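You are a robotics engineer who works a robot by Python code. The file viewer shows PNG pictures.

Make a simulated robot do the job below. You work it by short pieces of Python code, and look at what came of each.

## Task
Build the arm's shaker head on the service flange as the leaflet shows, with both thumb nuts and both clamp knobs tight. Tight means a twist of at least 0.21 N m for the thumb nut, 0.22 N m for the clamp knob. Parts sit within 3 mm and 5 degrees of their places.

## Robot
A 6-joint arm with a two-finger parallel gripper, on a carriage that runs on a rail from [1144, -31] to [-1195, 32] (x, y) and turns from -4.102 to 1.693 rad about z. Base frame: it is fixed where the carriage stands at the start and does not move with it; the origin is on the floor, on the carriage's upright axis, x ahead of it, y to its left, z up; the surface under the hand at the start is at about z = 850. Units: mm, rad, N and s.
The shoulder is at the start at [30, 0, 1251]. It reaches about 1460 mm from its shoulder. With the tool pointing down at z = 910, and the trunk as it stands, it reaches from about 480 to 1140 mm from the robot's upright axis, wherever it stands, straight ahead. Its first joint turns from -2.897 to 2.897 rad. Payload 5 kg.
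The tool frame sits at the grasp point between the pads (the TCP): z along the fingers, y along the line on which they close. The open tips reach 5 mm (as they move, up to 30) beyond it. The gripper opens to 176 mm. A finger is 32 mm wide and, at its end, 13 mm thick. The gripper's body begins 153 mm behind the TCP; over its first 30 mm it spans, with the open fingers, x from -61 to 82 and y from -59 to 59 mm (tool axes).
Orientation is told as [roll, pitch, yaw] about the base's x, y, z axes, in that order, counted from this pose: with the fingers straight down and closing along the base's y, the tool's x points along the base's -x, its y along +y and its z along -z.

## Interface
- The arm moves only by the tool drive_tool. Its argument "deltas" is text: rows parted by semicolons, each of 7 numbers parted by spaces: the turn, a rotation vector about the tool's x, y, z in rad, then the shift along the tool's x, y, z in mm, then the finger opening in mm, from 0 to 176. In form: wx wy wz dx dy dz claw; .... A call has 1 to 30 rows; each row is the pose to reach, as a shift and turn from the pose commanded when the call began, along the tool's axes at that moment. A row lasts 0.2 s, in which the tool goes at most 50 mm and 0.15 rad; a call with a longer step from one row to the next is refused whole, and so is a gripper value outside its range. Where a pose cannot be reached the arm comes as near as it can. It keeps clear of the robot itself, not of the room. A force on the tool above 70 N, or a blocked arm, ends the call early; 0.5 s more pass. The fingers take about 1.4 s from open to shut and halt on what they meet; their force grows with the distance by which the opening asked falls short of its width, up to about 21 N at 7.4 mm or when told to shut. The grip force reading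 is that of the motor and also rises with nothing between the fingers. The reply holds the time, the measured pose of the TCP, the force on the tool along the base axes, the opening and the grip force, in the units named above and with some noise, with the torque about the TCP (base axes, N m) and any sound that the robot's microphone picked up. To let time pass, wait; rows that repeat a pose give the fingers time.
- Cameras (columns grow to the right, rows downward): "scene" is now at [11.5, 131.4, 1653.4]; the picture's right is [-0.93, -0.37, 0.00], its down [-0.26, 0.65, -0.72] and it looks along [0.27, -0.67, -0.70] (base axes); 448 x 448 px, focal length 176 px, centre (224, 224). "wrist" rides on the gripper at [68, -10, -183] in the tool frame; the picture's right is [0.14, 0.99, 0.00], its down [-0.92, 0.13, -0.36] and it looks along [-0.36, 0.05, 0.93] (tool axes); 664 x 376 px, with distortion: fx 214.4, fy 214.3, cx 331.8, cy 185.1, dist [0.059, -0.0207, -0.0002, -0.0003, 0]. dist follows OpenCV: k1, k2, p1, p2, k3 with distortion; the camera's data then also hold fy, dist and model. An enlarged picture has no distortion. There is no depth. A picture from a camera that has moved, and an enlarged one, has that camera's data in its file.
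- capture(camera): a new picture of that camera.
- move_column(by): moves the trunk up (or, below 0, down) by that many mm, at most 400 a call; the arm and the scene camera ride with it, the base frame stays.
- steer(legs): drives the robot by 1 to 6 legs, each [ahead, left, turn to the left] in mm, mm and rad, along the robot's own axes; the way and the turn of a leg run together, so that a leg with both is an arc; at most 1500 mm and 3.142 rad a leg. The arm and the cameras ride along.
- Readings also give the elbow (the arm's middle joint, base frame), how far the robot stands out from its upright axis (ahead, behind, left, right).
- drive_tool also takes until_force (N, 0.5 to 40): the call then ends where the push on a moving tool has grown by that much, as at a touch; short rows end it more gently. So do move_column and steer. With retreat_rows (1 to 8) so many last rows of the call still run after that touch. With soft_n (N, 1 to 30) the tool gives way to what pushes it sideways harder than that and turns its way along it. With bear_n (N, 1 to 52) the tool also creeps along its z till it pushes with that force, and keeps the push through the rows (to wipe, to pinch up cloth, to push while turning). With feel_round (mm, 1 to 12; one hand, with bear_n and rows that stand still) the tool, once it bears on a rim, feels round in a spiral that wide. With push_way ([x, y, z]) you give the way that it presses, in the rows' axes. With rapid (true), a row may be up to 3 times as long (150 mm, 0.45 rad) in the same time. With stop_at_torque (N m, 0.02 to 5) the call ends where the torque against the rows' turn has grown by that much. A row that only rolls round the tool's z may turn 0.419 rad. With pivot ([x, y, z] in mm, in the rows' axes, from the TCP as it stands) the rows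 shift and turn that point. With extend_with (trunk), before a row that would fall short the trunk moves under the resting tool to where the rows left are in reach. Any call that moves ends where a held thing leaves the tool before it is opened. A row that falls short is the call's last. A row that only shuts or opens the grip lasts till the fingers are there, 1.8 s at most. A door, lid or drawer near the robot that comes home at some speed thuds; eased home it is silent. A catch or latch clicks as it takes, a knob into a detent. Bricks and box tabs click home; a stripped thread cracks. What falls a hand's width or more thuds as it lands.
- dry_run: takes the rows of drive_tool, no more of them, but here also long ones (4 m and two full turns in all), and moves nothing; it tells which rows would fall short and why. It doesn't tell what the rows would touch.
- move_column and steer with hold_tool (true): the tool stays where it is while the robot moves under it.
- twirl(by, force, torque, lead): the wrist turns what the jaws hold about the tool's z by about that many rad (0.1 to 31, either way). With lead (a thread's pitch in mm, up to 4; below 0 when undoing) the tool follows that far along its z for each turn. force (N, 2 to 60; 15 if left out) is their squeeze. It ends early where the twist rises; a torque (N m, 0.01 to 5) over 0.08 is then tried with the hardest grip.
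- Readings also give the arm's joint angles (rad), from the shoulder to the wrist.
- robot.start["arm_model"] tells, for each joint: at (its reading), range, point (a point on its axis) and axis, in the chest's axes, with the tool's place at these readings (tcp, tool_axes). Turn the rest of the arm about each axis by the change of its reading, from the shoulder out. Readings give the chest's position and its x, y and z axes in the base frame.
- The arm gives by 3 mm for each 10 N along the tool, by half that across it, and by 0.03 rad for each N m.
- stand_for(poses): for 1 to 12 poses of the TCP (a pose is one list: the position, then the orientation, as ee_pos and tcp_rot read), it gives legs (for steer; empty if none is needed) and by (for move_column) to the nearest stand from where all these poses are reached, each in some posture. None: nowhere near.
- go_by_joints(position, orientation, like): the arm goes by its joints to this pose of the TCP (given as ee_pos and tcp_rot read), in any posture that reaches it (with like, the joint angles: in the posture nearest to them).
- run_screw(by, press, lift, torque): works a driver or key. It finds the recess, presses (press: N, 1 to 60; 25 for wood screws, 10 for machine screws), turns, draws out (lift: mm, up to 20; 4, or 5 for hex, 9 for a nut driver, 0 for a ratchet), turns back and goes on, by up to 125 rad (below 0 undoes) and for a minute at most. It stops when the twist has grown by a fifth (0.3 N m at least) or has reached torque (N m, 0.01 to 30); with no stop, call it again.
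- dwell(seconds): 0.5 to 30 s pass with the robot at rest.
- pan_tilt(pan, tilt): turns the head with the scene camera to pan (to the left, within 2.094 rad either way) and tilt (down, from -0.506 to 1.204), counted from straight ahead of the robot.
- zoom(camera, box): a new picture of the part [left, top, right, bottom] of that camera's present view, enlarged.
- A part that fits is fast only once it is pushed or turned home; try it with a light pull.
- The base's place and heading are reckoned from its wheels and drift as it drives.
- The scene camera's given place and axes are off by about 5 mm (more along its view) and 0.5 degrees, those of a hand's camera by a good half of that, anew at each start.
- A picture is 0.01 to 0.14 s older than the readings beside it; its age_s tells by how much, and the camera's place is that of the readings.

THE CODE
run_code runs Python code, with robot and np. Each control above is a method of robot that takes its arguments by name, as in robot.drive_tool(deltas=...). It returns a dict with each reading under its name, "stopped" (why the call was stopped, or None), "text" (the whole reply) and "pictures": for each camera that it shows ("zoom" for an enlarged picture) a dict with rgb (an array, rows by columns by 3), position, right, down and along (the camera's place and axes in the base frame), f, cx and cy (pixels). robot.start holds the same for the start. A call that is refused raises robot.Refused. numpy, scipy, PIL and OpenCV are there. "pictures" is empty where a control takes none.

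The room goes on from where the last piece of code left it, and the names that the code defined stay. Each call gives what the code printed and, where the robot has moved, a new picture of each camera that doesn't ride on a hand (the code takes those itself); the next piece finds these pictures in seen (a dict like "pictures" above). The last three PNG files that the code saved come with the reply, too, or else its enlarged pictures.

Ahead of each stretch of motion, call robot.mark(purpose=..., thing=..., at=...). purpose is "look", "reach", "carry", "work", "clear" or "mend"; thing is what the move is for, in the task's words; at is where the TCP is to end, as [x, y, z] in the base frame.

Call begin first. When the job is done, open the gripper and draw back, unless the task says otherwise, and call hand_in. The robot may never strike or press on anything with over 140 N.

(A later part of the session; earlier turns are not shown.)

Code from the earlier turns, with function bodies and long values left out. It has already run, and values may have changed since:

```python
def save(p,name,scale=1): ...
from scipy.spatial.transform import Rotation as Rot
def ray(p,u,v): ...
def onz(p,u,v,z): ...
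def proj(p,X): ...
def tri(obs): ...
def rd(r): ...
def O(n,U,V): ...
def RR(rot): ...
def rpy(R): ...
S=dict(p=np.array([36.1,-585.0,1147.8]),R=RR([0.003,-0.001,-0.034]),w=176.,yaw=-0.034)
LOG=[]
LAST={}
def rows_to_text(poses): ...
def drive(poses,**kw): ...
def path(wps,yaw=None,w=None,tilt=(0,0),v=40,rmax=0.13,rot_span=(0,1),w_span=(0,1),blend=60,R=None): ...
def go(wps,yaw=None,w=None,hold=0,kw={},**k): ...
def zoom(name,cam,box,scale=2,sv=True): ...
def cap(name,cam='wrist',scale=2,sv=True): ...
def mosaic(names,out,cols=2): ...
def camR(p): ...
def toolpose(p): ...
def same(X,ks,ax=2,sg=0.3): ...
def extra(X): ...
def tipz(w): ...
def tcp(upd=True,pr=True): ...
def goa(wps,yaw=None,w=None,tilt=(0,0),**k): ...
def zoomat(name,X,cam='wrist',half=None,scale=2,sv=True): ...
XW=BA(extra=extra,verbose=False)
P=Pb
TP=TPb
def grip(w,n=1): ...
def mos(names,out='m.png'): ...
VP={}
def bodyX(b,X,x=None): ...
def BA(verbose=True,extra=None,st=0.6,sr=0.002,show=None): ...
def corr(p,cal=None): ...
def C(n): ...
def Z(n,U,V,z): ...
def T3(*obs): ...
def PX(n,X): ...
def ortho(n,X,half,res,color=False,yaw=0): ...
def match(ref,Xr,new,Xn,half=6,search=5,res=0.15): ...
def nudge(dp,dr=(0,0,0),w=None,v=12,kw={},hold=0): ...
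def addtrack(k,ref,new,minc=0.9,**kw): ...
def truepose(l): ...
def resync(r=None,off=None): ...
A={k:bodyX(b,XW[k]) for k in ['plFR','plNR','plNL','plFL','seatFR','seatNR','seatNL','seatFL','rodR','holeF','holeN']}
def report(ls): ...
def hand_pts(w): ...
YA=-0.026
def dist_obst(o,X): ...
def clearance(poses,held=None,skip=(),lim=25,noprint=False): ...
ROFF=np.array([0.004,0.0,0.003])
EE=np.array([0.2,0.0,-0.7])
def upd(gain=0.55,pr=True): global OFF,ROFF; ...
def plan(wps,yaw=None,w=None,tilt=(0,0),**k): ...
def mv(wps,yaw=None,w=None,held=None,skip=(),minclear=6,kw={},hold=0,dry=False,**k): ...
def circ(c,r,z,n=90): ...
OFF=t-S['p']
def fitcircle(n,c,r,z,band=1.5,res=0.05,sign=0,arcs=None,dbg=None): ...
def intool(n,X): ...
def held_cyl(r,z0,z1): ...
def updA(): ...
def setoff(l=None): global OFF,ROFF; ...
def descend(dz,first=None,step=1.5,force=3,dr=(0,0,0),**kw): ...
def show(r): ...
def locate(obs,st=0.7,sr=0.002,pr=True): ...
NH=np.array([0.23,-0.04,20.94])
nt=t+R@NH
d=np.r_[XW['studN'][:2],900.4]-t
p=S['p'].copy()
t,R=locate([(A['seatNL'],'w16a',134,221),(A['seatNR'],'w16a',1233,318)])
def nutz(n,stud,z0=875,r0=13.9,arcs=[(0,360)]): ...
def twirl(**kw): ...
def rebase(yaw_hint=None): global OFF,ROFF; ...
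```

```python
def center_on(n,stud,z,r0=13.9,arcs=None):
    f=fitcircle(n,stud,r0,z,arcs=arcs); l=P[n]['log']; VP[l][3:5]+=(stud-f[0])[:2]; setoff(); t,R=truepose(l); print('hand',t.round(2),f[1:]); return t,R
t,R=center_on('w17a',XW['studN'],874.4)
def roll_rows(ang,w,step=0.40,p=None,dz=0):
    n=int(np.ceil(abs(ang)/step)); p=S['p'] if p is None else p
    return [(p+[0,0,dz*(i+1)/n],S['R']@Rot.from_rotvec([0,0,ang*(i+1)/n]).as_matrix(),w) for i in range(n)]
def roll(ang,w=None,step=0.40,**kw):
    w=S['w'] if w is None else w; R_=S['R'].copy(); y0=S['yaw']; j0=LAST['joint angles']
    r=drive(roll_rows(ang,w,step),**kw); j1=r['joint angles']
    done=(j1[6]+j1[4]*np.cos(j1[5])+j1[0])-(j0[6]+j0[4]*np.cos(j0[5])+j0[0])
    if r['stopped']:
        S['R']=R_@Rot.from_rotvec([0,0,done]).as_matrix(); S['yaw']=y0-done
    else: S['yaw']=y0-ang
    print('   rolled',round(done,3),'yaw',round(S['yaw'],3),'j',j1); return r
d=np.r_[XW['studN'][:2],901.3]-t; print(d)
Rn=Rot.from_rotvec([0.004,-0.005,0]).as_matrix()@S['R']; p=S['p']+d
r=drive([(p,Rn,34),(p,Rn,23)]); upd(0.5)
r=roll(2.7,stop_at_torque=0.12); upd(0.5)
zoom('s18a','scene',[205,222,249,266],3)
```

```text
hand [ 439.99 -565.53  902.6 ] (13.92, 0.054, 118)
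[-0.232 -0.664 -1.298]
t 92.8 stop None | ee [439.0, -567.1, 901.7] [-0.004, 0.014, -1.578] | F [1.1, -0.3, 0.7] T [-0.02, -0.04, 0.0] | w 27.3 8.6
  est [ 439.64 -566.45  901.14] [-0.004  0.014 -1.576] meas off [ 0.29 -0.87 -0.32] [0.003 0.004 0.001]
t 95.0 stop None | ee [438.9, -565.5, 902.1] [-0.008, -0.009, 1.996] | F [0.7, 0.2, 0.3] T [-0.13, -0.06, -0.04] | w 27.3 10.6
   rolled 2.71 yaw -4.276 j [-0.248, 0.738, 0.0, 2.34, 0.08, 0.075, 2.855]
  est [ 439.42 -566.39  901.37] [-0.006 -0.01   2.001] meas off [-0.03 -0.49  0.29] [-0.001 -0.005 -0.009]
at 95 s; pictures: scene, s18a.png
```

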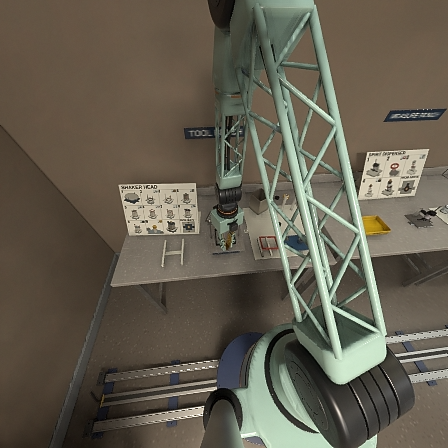

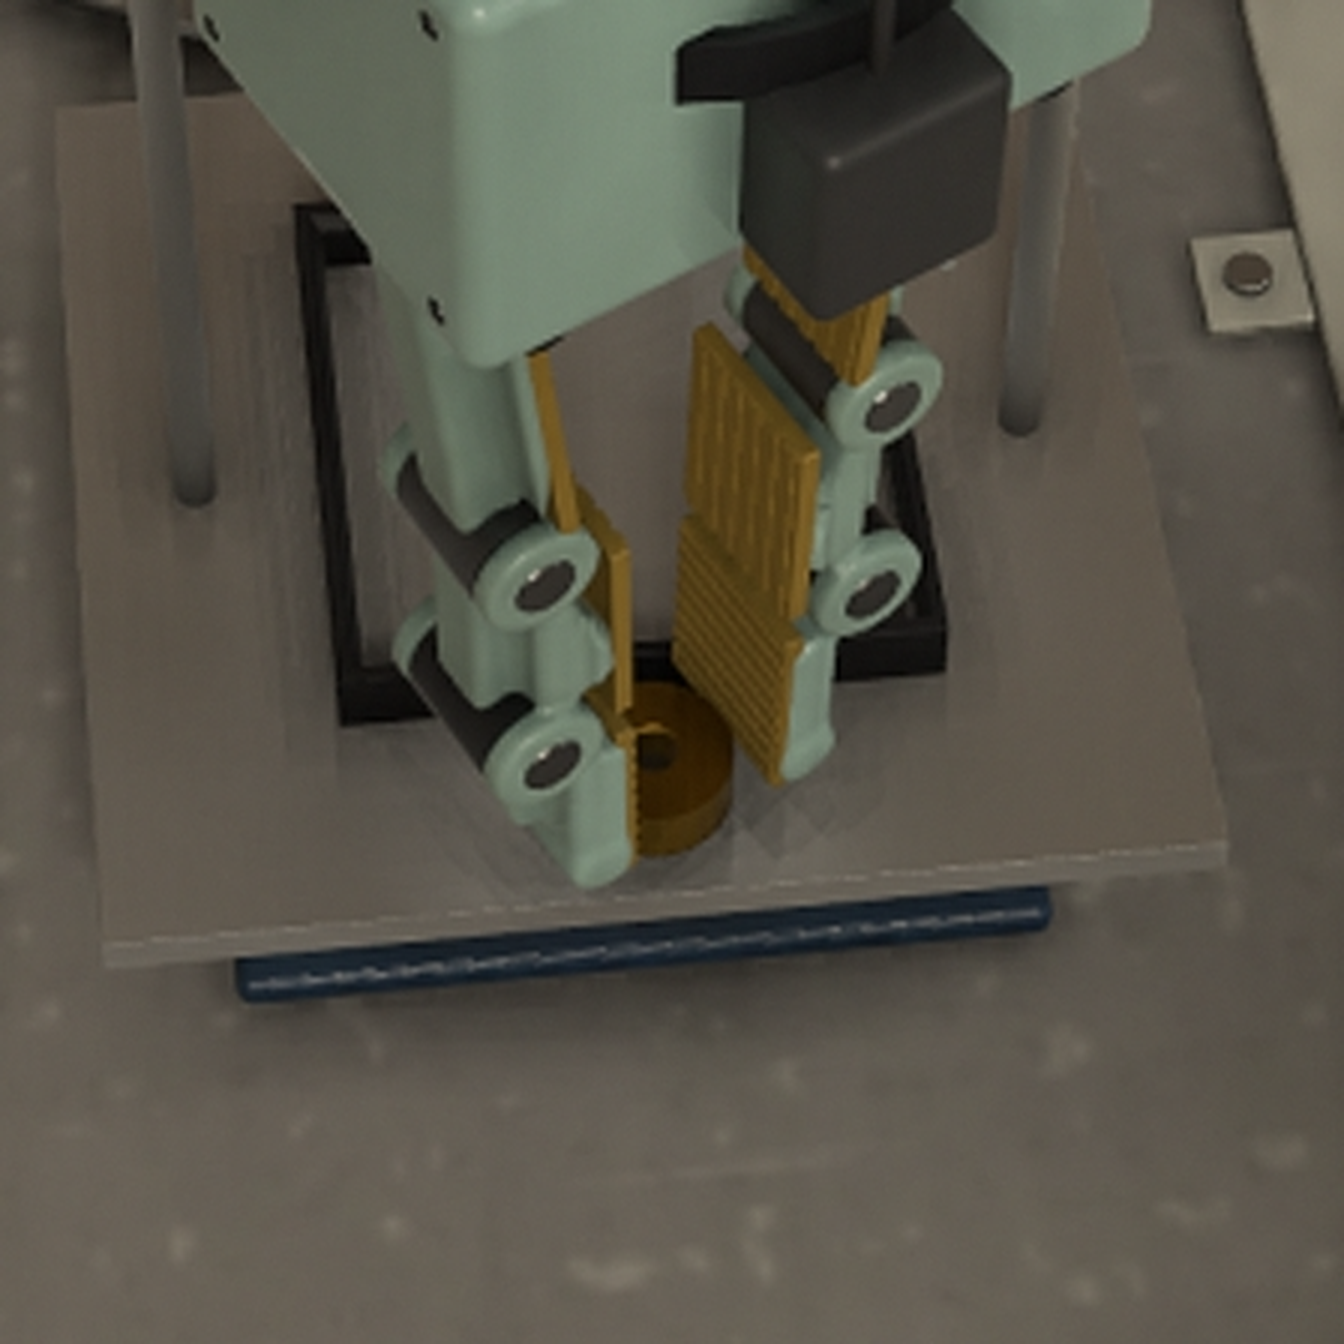

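```python
def wtilt(R): z=R[:,2]; return np.array([z[1],-z[0]])
def upd(gain=0.55,pr=True):
    global OFF,ROFF
    p=robot.capture(camera='wrist')['pictures']['wrist']; t,R=toolpose(p); TP[len(LOG)-1]=(t,R)
    m=(t+np.array(LAST['ee_pos'])+EE)/2-S['p']
    mr=(Rot.from_matrix(R@S['R'].T).as_rotvec()*2+Rot.from_matrix(RR(LAST['tcp_rot'])@S['R'].T).as_rotvec())/3
    OFF=OFF+gain*(m-OFF); ROFF=ROFF+max(gain,0.7)*(mr-ROFF)
    te=S['p']+OFF; Re=Rot.from_rotvec(ROFF).as_matrix()@S['R']
    VP[len(LOG)-1]=np.r_[Rot.from_matrix(Re@R.T).as_rotvec(),te-t]
    if pr: print('  est',te.round(2),'tilt',wtilt(Re).round(4),'yaw',round(S['yaw']+ROFF[2],4),'meas off',m.round(2))
    return te,Re
t,R=upd(0.0); wt=wtilt(R)
Rn=Rot.from_rotvec([-wt[0]*0.9,-wt[1]*0.9,0]).as_matrix()@S['R']; p=S['p']+[0.25,0.15,-0.1]
R1=Rn; rows=[(S['p'],S['R'],34),(p,Rn,34)]
n=14; rows+=[(p,Rn@Rot.from_rotvec([0,0,-5.76*(i+1)/n]).as_matrix(),34) for i in range(n)]
def rows_to_text(poses):
    out=[]; prev=np.zeros(3)
    for p,R,w in poses:
        rv=Rot.from_matrix(S['R'].T@R).as_rotvec(); d=S['R'].T@(p-S['p'])
        out.append(' '.join('%.6f'%x for x in rv)+' '+' '.join('%.3f'%x for x in d)+' %.2f'%w)
    return '; '.join(out)
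y0=S['yaw']
r=drive(rows); S['yaw']=y0+5.76; upd(0.5)
zoom('w19a','wrist',[268,122,398,196])
```

```text
est [ 439.42 -566.39  901.37] tilt [ 0.011 -0.003] yaw -4.2848 meas off [-0.03 -0.49  0.29]
t 100.0 stop None | ee [439.2, -566.0, 902.0] [0.002, 0.001, 1.486] | F [-0.8, -0.2, -0.2] T [0.03, -0.04, 0.01] | w 34.1 0.0
  est [ 439.55 -566.53  900.92] tilt [-0.     0.003] yaw 1.4828 meas off [-0.06 -1.14 -0.63]
at 100 s; pictures: scene, w19a.png
```

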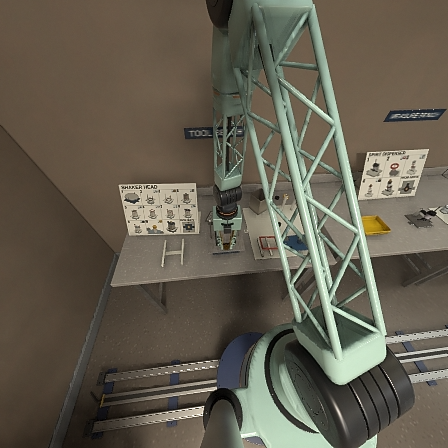

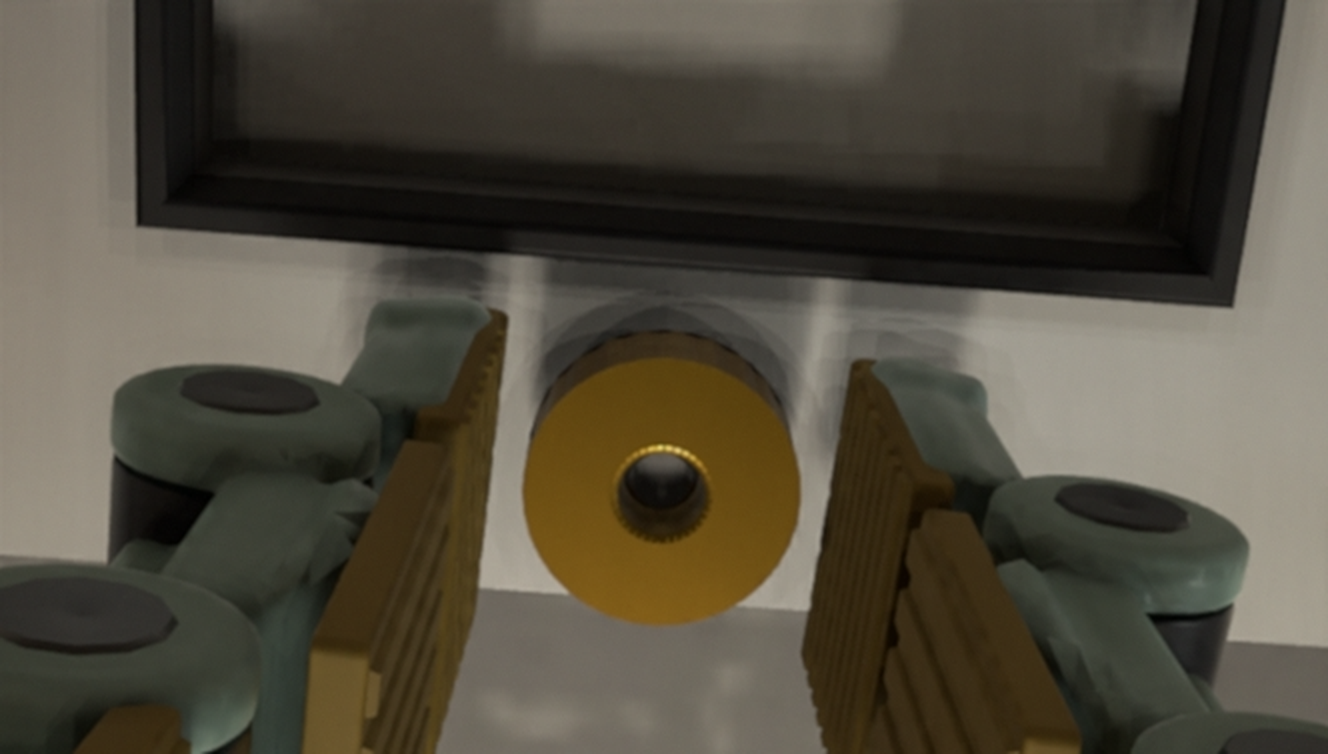

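```python
t,R=center_on('w19a',XW['studN'],873.85)
r=grip(22.5)
r=roll(5.76,stop_at_torque=0.12); upd(0.5)
zoom('s20a','scene',[205,222,249,266],3); zoom('w20a','wrist',[268,122,398,196])
```

```text
hand [ 439.99 -566.01  900.92] (13.89, 0.047, 117)
t 100.9 stop None | ee [439.3, -565.9, 902.0] [0.004, -0.001, 1.476] | F [0.3, 0.2, 0.7] T [-0.01, 0.02, 0.01] | w 27.1 11.8
    mean force: [0.09, 0.09, 0.39]
t 105.5 stop None | ee [439.4, -565.9, 901.6] [0.0, 0.002, 2.005] | F [-0.2, 0.8, 2.7] T [-0.04, 0.03, 0.02] | w 27.1 12.1
   rolled 5.758 yaw -4.276 j [-0.251, 0.738, 0.0, 2.349, 0.01, 0.051, 2.92]
  est [ 439.85 -566.23  900.85] tilt [-0.002 -0.   ] yaw -4.2777 meas off [ 0.22 -0.75 -0.41]
at 105 s; pictures: scene, s20a.png, w20a.png
```

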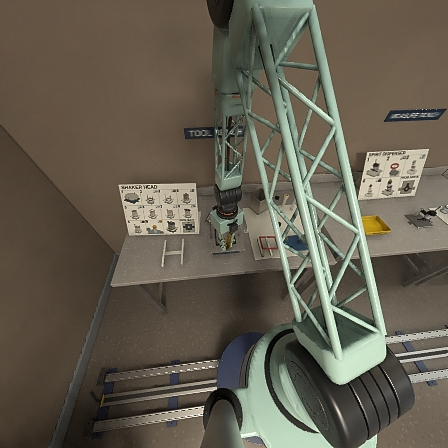

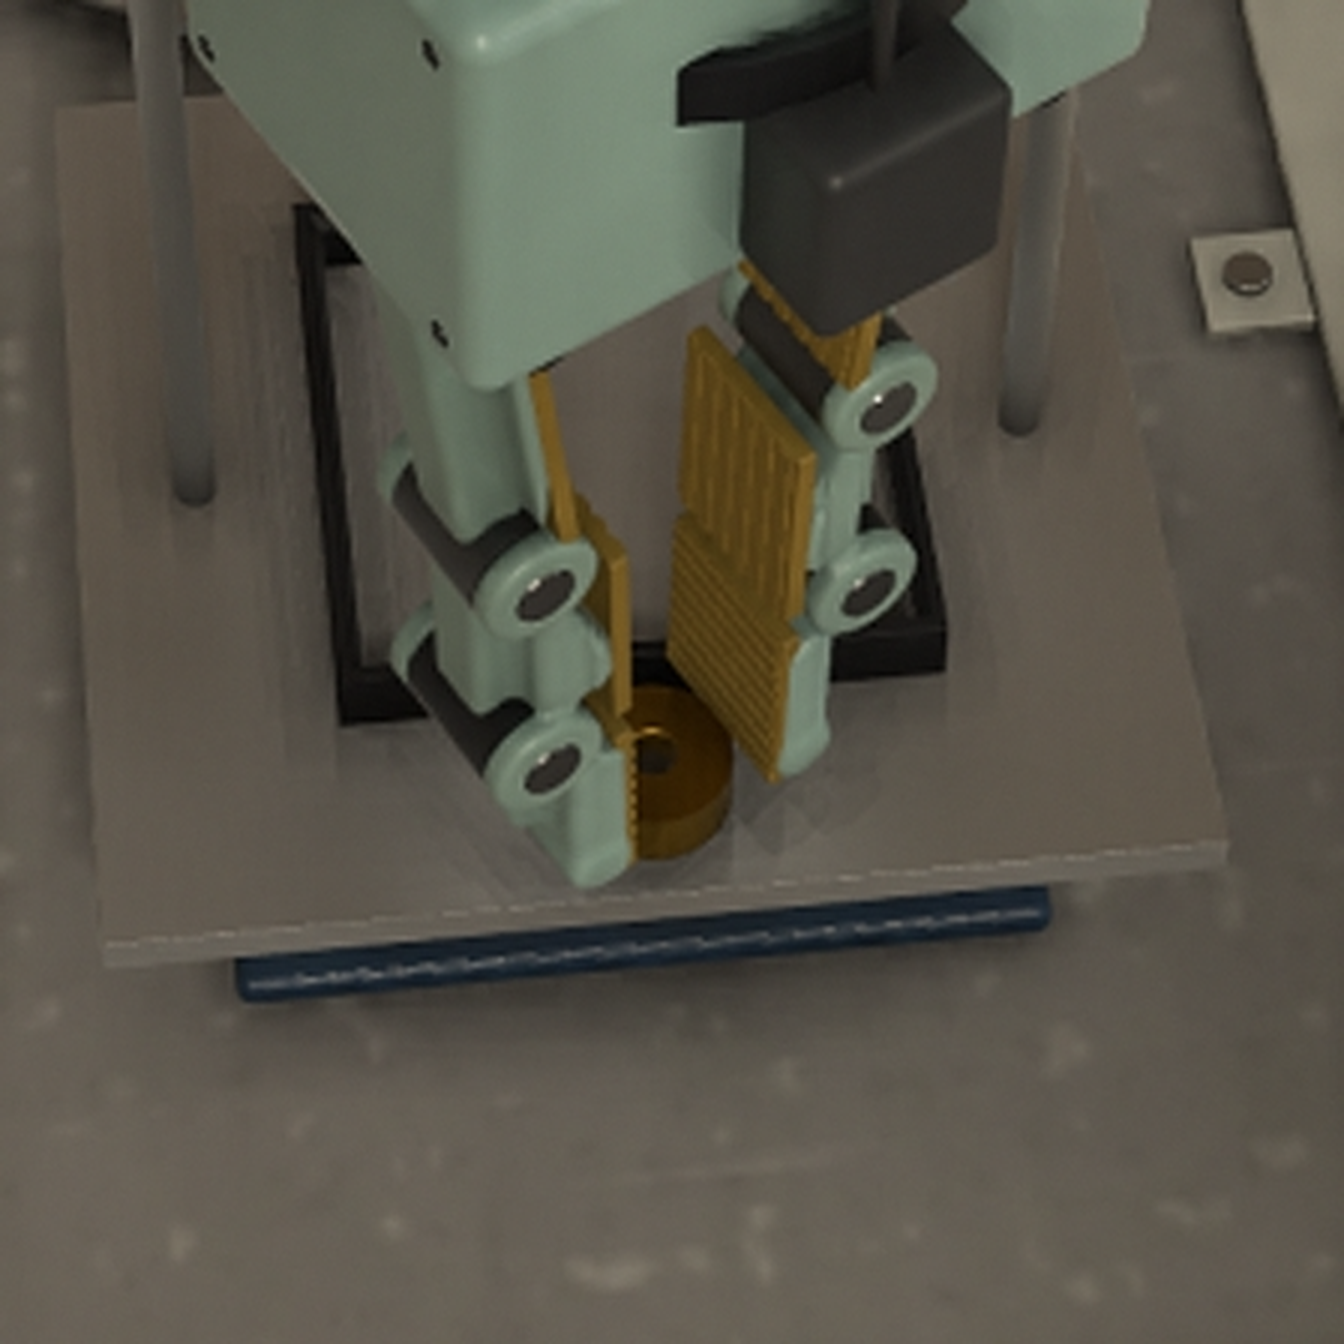

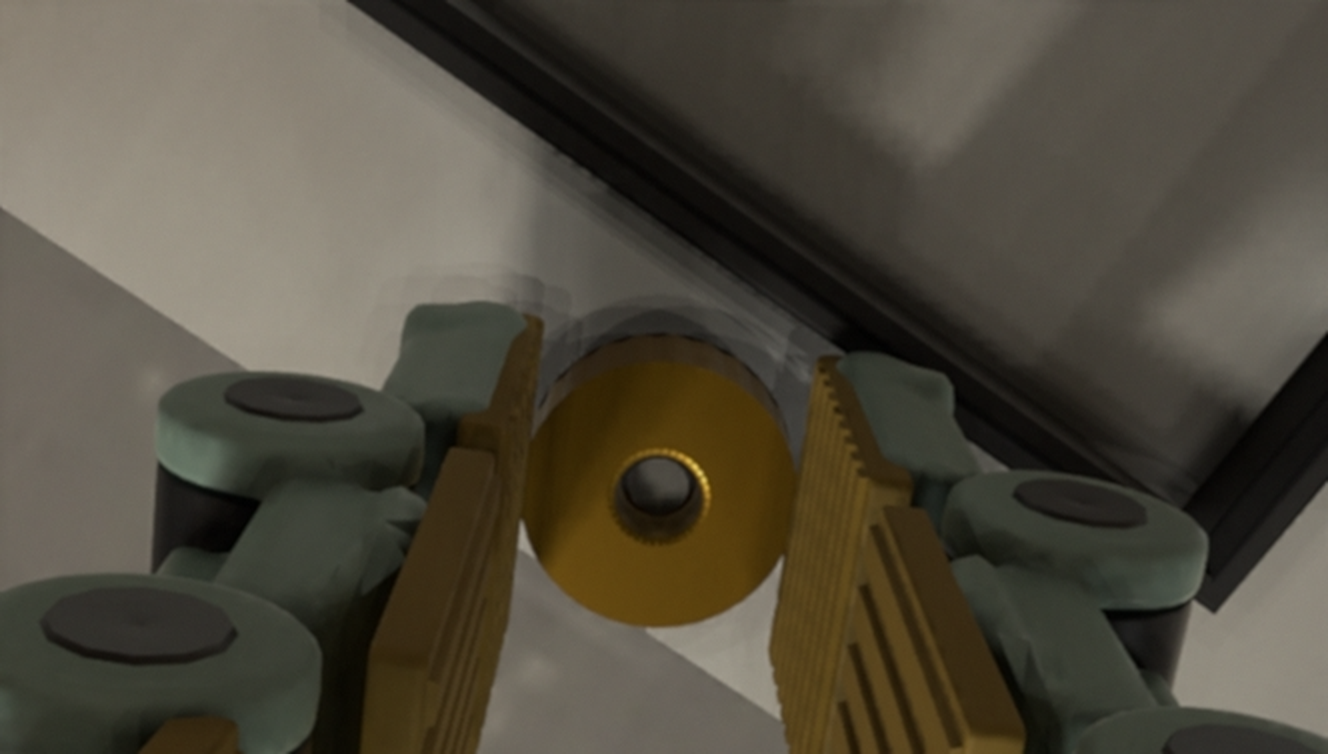

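```python
def back(ang,wopen,wgrip=None,dp=(0,0,0),dr=(0,0,0)):
    Rn=Rot.from_rotvec(dr).as_matrix()@S['R']; p=S['p']+dp; y0=S['yaw']
    rows=[(S['p'],S['R'],wopen)]
    if np.any(dp) or np.any(dr): rows+=[(p,Rn,wopen)]
    n=int(np.ceil(abs(ang)/0.41)); rows+=[(p,Rn@Rot.from_rotvec([0,0,-ang*(i+1)/n]).as_matrix(),wopen) for i in range(n)]
    if wgrip is not None: rows+=[(rows[-1][0],rows[-1][1],wgrip)]
    r=drive(rows); S['yaw']=y0+ang; return r
r=back(5.76,34,22.5,dp=(0,0,-0.5)); upd(0.5)
r=roll(5.76,step=0.3,stop_at_torque=0.10); upd(0.5)
zoom('s21a','scene',[205,222,249,266],3); zoom('w21a','wrist',[268,122,398,196])
```

```text
t 110.6 stop None | ee [439.1, -566.4, 899.2] [0.004, -0.003, 1.481] | F [-3.3, 3.1, 0.2] T [0.15, 0.1, -0.03] | w 27.1 11.8
  est [ 439.99 -565.96  899.57] tilt [0.002 0.003] yaw 1.4833 meas off [ 0.64 -0.01 -1.91]
t 111.6 stop stopped in row 3: the torque grew by the amount asked; the commanded p | ee [439.3, -565.6, 903.6] [0.001, 0.002, 1.117] | F [-1.7, -1.2, 6.2] T [-0.05, 0.01, -0.05] | w 21.7 0.1
   rolled 0.364 yaw 1.12 j [-0.255, 0.733, 0.0, 2.351, -0.056, 0.056, -2.407]
  est [ 439.83 -565.81  901.41] tilt [-0.001  0.003] yaw 1.1184 meas off [0.18 0.03 2.54]
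at 112 s; pictures: scene, s21a.png, w21a.png
```

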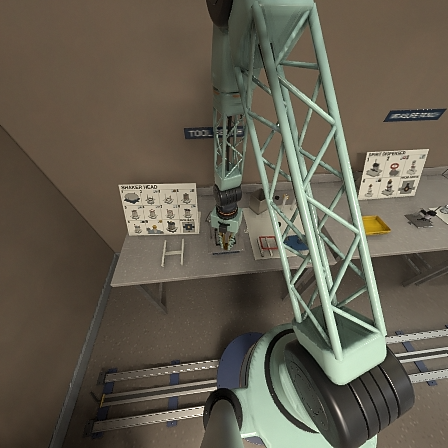

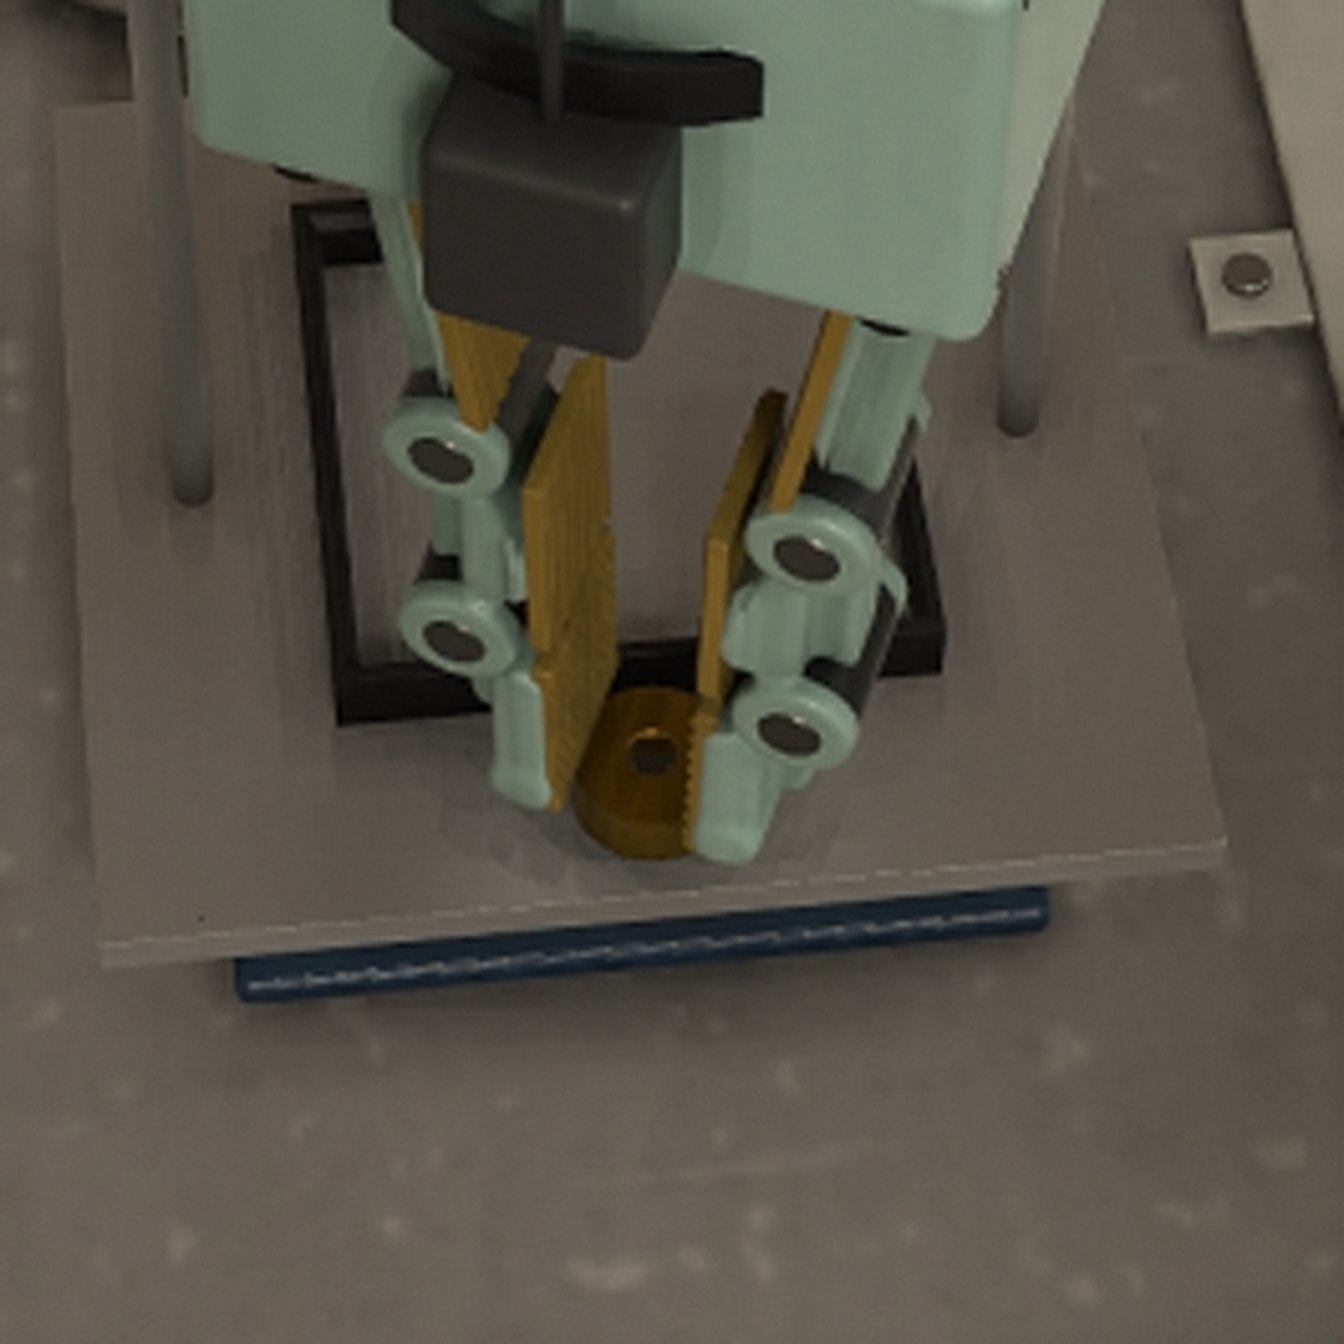

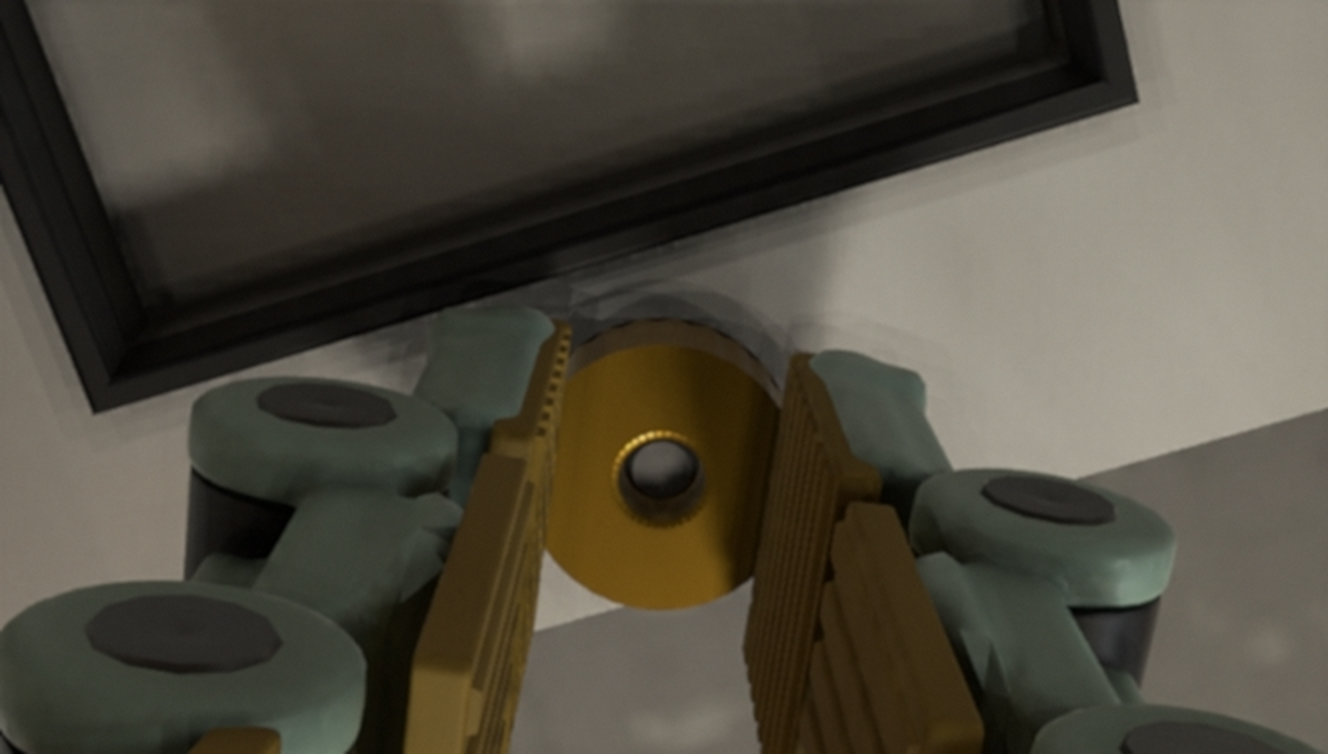

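```python
rebase()
f=fitcircle('w21a',XW['studN'],13.9,872.65,arcs=[(50,130),(235,305)]); print(f)
a=Z('w21a',93,413,869.3); b=Z('w21a',1139,100,869.3); u=(a-b)/np.linalg.norm(a-b); print(a,b,np.linalg.norm(a-b),np.arctan2(u[1],u[0]),'wall dist',abs(np.cross(u[:2],(f[0]-a)[:2])))
```

```text
rebased [ 439.67 -565.66  903.24] [0.002 0.003 1.118] 1.118
(array([ 439.235, -566.223,  872.65 ]), 13.95, 0.039, 48)
[ 492.099 -590.011  869.3  ] [ 383.954 -587.179  869.3  ] 108.18234748163641 -0.026178699603496128 wall dist 22.396094525331605
at 112 s; pictures: none, as the robot has not moved
```

```python
S['p']=S['p']+[0.52,0.03,-1.86]
YP=-np.pi/2+YA
def nutpose(stud,yaw,e,z,w):
    R=Rot.from_rotvec(-np.r_[ROFF[:2],0]).as_matrix()@RR([0,0,yaw-ROFF[2]])
    return (np.r_[stud[:2],z]+RR([0,0,yaw])@[e,0,0]-OFF,R,w)
sN=XW['studN']; y1=YP+0.55
p=S['p']+[0,0,1.8]; rows=[(p,S['R'],34)]
ang=S['yaw']-y1; n=6
rows+=[(p,S['R']@Rot.from_rotvec([0,0,ang*(i+1)/n]).as_matrix(),34) for i in range(n)]
rows+=[nutpose(sN,y1,6,903.2,34),nutpose(sN,y1,11,902.5,34),nutpose(sN,y1,11,899,34),nutpose(sN,y1,11,894.5,34)]
r=drive(rows); S['yaw']=y1; upd(0.6)
zoom('w22a','wrist',[258,135,408,220]); zoom('s22a','scene',[205,222,249,266],3)
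f=fitcircle('w22a',XW['studN'],13.9,872.65,band=2); print(f, intool('w22a',f[0]))
```

```text
t 114.3 stop None | ee [432.1, -555.8, 894.3] [0.008, 0.002, -1.044] | F [0.5, 0.8, -0.5] T [0.05, -0.02, 0.02] | w 33.5 0.0
  est [ 433.42 -556.17  893.75] tilt [ 0.005 -0.003] yaw -1.0455 meas off [-1.38  0.83 -1.25]
(array([ 439.836, -566.093,  872.65 ]), 13.96, 0.052, 120) [-11.851   0.465  21.073]
at 114 s; pictures: scene, w22a.png, s22a.png
```

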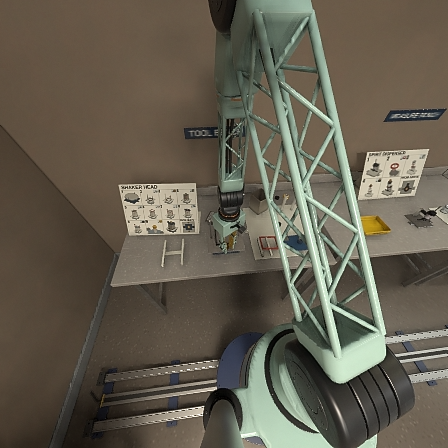

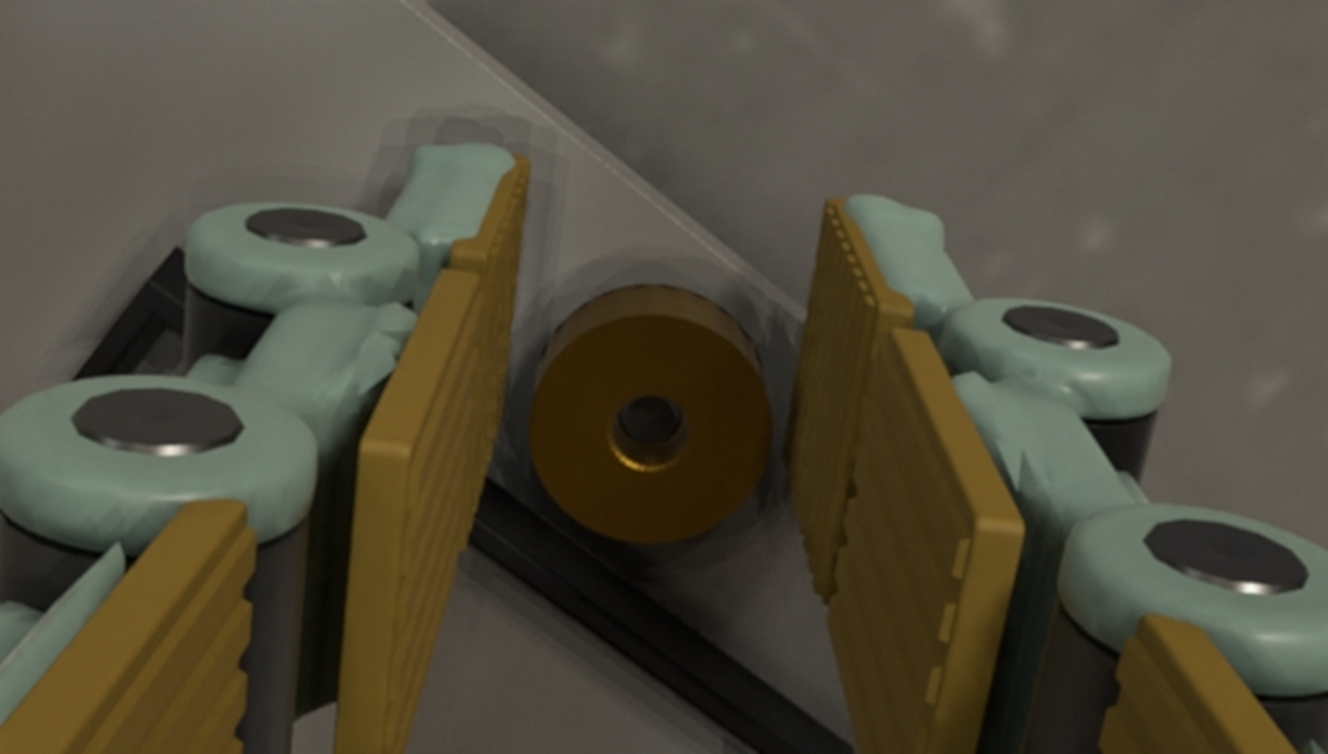

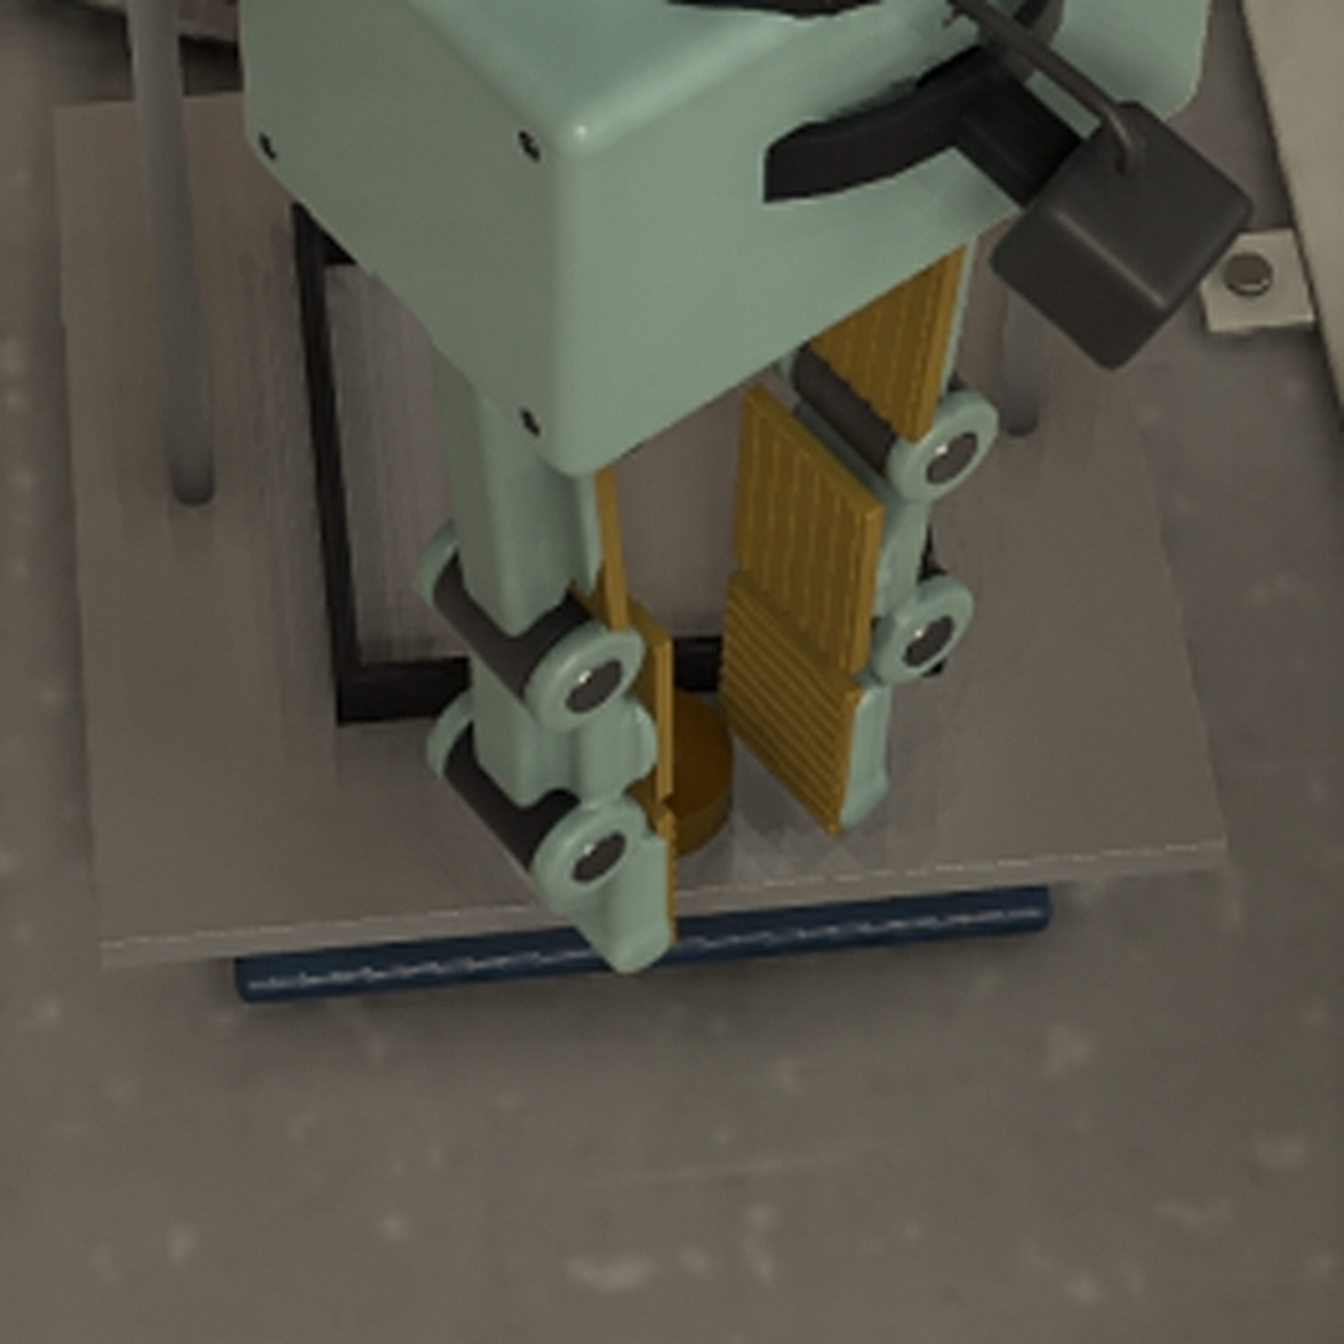

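```python
def nut_torque(r,piv):
    rr=S['R']@np.array([piv[0],piv[1],0]); F=np.array(r['contact_force'])
    return r['torque'][2]-np.cross(rr,F)[2]/1000
def pturn(ang,piv,w=None,step=0.14,pre=None,post=None,hold=0,**kw):
    """turn about the tool's z through piv; pre/post: opening rows before/after"""
    w=S['w'] if w is None else w; n=int(np.ceil(abs(ang)/step)); piv=np.array([piv[0],piv[1],0.])
    rows=([(0,pre)] if pre is not None else [])+[(ang*(i+1)/n,w) for i in range(n)]+[(ang,w)]*hold+([(ang,post)] if post is not None else [])
    j0=LAST['joint angles']; rot0=LAST['tcp_rot'][2]
    r=robot.drive_tool(deltas='; '.join('0 0 %.5f 0 0 0 %.2f'%x for x in rows),pivot=[float(x) for x in piv],**kw)
    j1=r['joint angles']; done=(j1[6]+j1[4]*np.cos(j1[5])+j1[0])-(j0[6]+j0[4]*np.cos(j0[5])+j0[0])
    a=done if r['stopped'] else ang
    c=S['p']+S['R']@piv; S['R']=S['R']@Rot.from_rotvec([0,0,a]).as_matrix(); S['p']=c-S['R']@piv; S['yaw']-=a; S['w']=rows[-1][1] if not r['stopped'] else w
    LAST.clear(); LAST.update(r); LOG.append(dict(p=S['p'].copy(),R=S['R'].copy(),ee=np.array(r['ee_pos']),rot=np.array(r['tcp_rot']),stopped=r['stopped'],kw=kw))
    show(r); print('   turned',round(done,3),'yaw-YP',round(S['yaw']-YP,3),'twist on nut axis',round(nut_torque(r,piv),3)); return r
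robot.mark(purpose='work',thing='thumb nut',at=[439.8,-555,894])
piv=(-11.8,0.1)
r=drive([(S['p']+S['R']@[0,0.4,0],S['R'],18)])
r=pturn(1.1,piv,stop_at_torque=0.15)
if not r['stopped']:
    r=pturn(-1.1,piv,w=33,pre=33,post=18)
    r=pturn(1.1,piv,stop_at_torque=0.15)
upd(0.6)
zoom('w23a','wrist',[258,135,408,220]); zoom('s23a','scene',[205,222,249,266],3)
```

```text
t 115.0 stop None | ee [432.6, -555.4, 894.4] [0.005, 0.001, -1.046] | F [-2.9, -1.5, -1.0] T [0.0, 0.03, 0.0] | w 27.6 18.9
t 117.2 stop None | ee [446.1, -555.6, 893.8] [0.005, 0.007, -2.147] | F [-1.5, -0.9, -0.6] T [-0.02, 0.1, 0.0] | w 27.2 18.0
   turned 1.101 yaw-YP -0.55 twist on nut axis 0.009
t 120.1 stop None | ee [433.9, -556.5, 893.7] [-0.001, 0.005, -1.046] | F [-0.7, -1.8, 0.3] T [-0.04, 0.06, -0.04] | w 27.2 18.6
   turned -1.104 yaw-YP 0.55 twist on nut axis -0.022
t 122.1 stop None | ee [445.0, -557.0, 893.3] [0.007, 0.003, -2.146] | F [-4.3, -3.9, -0.5] T [-0.04, 0.07, -0.01] | w 27.2 18.3
   turned 1.102 yaw-YP -0.55 twist on nut axis 0.008
  est [ 446.33 -556.35  893.35] tilt [ 0.    -0.006] yaw -2.1459 meas off [-0.45  0.23 -1.42]
at 122 s; pictures: scene, w23a.png, s23a.png
```

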